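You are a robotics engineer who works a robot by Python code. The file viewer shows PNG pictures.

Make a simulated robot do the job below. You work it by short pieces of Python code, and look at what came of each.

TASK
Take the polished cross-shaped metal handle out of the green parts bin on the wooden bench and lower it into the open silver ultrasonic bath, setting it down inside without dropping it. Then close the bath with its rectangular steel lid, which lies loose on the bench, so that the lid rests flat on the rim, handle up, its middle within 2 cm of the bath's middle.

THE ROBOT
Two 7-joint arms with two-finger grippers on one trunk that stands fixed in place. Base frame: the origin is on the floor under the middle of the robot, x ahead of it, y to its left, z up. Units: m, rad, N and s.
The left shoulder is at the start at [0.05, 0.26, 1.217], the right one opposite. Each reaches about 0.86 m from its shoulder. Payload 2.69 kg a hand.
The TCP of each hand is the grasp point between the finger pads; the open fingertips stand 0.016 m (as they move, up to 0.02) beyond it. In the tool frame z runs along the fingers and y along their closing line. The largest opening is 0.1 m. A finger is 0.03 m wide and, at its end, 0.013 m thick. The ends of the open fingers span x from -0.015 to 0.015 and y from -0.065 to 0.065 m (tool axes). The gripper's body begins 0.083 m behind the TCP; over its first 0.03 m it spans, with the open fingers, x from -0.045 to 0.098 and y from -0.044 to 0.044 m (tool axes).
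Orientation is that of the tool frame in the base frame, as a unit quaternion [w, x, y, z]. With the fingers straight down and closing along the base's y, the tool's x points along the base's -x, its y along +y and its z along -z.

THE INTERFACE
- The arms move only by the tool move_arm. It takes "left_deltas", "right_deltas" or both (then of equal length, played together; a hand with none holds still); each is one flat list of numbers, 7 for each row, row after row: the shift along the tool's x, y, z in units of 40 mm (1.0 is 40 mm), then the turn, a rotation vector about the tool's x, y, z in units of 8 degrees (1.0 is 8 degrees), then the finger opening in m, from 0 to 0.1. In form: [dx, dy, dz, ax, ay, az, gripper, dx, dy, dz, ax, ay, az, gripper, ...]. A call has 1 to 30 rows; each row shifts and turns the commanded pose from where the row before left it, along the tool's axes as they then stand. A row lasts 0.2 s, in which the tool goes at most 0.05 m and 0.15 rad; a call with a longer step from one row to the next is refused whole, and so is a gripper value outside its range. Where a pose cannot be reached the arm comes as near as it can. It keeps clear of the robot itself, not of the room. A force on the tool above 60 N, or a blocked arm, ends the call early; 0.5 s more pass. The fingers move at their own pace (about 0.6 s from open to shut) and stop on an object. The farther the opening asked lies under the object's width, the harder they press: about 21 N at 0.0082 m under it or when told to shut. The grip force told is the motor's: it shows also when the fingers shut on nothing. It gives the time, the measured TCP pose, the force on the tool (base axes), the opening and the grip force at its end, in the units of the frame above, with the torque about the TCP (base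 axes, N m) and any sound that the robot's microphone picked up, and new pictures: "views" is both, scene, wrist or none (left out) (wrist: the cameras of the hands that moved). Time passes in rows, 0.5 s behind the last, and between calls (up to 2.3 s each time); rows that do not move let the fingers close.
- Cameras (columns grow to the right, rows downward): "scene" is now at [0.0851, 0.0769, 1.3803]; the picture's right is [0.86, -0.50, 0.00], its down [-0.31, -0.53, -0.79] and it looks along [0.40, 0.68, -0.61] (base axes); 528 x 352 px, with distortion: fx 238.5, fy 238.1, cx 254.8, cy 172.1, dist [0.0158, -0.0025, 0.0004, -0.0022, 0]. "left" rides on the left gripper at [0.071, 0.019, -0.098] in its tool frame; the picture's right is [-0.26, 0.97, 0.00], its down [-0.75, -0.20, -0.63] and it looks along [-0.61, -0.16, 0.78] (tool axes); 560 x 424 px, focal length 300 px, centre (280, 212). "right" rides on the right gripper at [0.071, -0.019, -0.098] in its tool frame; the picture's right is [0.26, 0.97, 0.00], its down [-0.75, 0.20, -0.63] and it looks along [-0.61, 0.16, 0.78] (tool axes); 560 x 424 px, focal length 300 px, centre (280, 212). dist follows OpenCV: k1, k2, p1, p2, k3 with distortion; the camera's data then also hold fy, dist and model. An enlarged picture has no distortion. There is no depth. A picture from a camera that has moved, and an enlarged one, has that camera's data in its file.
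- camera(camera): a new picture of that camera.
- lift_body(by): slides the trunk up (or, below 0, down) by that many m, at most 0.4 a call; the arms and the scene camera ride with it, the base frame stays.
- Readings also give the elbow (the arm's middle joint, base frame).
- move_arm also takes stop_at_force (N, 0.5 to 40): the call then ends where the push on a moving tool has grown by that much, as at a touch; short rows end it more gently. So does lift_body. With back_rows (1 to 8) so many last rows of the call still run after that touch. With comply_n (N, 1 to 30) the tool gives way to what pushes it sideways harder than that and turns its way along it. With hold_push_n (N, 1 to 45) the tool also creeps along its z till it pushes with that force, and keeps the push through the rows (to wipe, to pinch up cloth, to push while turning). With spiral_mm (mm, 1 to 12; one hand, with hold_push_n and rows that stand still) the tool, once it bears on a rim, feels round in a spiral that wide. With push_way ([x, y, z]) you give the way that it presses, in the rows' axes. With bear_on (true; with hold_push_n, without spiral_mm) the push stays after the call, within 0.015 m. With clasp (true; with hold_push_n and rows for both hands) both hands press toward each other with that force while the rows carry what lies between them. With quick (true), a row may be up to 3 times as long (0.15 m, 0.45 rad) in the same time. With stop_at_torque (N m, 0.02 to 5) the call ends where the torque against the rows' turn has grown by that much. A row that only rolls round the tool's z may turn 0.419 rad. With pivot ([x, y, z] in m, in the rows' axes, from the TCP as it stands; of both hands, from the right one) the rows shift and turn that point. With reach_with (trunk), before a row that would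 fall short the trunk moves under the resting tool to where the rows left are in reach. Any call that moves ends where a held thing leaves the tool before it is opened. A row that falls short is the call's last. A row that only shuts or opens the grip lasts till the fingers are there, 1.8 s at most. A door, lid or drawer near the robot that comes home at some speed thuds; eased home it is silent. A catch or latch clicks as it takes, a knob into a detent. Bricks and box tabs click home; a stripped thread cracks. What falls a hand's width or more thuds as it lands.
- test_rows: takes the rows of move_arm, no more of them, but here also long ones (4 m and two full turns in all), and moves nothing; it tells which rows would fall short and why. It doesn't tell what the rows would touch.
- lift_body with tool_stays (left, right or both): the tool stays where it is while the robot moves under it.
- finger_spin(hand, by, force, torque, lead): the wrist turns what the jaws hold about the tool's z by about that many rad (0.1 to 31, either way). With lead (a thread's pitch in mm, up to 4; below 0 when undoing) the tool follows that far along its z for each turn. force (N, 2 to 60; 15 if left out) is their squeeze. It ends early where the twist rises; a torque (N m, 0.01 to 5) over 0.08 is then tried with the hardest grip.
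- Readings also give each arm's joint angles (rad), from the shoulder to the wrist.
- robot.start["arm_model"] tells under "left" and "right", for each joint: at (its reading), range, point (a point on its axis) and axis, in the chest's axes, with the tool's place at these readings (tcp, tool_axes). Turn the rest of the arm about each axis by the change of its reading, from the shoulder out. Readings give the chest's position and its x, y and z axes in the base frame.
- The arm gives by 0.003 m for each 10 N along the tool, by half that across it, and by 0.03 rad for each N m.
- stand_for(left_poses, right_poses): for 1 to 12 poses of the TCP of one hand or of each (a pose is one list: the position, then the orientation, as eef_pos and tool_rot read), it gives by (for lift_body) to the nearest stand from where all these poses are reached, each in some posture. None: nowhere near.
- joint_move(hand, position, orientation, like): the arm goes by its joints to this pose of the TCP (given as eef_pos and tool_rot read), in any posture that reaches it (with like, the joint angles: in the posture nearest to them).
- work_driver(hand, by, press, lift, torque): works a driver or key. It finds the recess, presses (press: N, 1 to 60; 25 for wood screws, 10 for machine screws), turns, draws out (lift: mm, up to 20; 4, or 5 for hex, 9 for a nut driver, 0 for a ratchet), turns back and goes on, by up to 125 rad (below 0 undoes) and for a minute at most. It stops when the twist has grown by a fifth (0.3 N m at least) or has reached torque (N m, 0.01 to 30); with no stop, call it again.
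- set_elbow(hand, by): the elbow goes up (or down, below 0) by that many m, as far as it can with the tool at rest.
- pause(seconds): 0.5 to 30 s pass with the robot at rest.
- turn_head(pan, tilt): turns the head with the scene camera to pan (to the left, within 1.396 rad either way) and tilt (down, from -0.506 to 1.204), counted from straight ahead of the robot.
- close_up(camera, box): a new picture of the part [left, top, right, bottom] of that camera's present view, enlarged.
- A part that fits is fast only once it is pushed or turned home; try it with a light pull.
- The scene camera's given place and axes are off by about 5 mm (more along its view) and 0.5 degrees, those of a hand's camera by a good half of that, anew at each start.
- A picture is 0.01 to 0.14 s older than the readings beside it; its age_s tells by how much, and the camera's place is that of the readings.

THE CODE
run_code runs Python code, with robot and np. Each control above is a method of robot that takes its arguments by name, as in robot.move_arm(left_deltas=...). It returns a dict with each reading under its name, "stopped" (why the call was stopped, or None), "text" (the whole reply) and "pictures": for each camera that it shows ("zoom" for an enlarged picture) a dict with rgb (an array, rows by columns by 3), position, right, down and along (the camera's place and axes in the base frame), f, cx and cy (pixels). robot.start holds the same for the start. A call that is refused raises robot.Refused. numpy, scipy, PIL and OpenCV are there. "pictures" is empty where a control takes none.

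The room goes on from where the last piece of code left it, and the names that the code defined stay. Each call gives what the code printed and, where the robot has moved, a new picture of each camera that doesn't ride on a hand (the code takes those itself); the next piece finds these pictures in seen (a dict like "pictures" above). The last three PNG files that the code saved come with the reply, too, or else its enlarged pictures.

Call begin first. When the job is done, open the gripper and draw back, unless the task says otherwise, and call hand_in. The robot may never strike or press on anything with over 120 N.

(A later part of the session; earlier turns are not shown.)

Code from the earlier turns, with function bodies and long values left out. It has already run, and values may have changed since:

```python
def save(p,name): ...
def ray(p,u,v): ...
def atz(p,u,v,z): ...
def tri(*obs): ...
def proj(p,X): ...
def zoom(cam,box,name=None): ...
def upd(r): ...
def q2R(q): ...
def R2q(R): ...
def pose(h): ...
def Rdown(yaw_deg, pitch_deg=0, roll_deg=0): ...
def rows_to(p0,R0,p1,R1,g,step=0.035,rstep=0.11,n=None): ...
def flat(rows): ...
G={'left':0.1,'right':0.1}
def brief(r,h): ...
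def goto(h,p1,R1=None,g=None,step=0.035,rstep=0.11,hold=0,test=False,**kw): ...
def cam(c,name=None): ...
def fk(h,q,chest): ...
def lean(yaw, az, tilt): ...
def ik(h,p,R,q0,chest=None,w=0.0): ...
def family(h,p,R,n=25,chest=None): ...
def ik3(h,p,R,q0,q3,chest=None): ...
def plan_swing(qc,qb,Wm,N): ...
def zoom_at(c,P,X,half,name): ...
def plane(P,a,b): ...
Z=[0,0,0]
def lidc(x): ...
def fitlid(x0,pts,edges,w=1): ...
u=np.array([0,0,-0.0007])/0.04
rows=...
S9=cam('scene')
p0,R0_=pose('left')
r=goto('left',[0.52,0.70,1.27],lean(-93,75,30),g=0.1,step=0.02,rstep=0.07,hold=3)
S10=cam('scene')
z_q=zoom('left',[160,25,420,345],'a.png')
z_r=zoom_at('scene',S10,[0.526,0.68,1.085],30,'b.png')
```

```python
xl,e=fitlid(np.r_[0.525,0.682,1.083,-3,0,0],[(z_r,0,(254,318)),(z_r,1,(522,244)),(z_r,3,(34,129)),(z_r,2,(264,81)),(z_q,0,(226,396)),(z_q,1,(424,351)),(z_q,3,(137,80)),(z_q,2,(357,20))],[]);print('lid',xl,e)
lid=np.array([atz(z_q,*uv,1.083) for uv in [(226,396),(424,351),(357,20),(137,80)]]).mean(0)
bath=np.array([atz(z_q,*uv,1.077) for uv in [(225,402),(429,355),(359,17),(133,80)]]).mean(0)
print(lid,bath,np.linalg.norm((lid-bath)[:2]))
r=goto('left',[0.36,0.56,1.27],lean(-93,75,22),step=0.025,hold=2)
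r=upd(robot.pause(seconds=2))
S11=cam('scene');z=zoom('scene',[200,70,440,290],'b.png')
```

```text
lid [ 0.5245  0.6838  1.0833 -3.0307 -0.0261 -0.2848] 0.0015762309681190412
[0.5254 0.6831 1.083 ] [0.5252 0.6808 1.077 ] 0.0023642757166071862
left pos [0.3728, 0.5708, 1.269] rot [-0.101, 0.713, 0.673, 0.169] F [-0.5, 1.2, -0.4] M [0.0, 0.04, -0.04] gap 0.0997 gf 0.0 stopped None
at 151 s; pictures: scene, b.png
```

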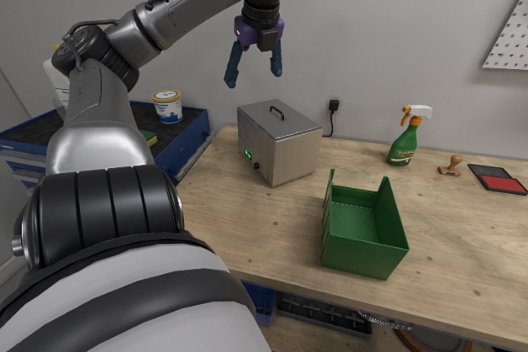

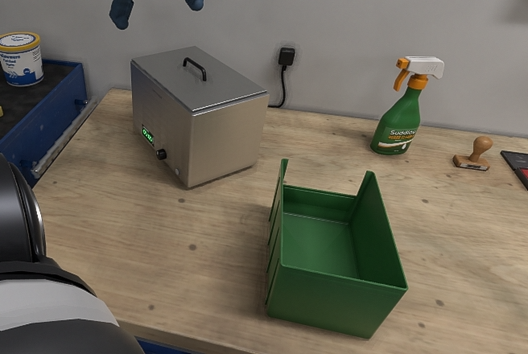

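Request:
hand_in()

```text
Handed in.
```

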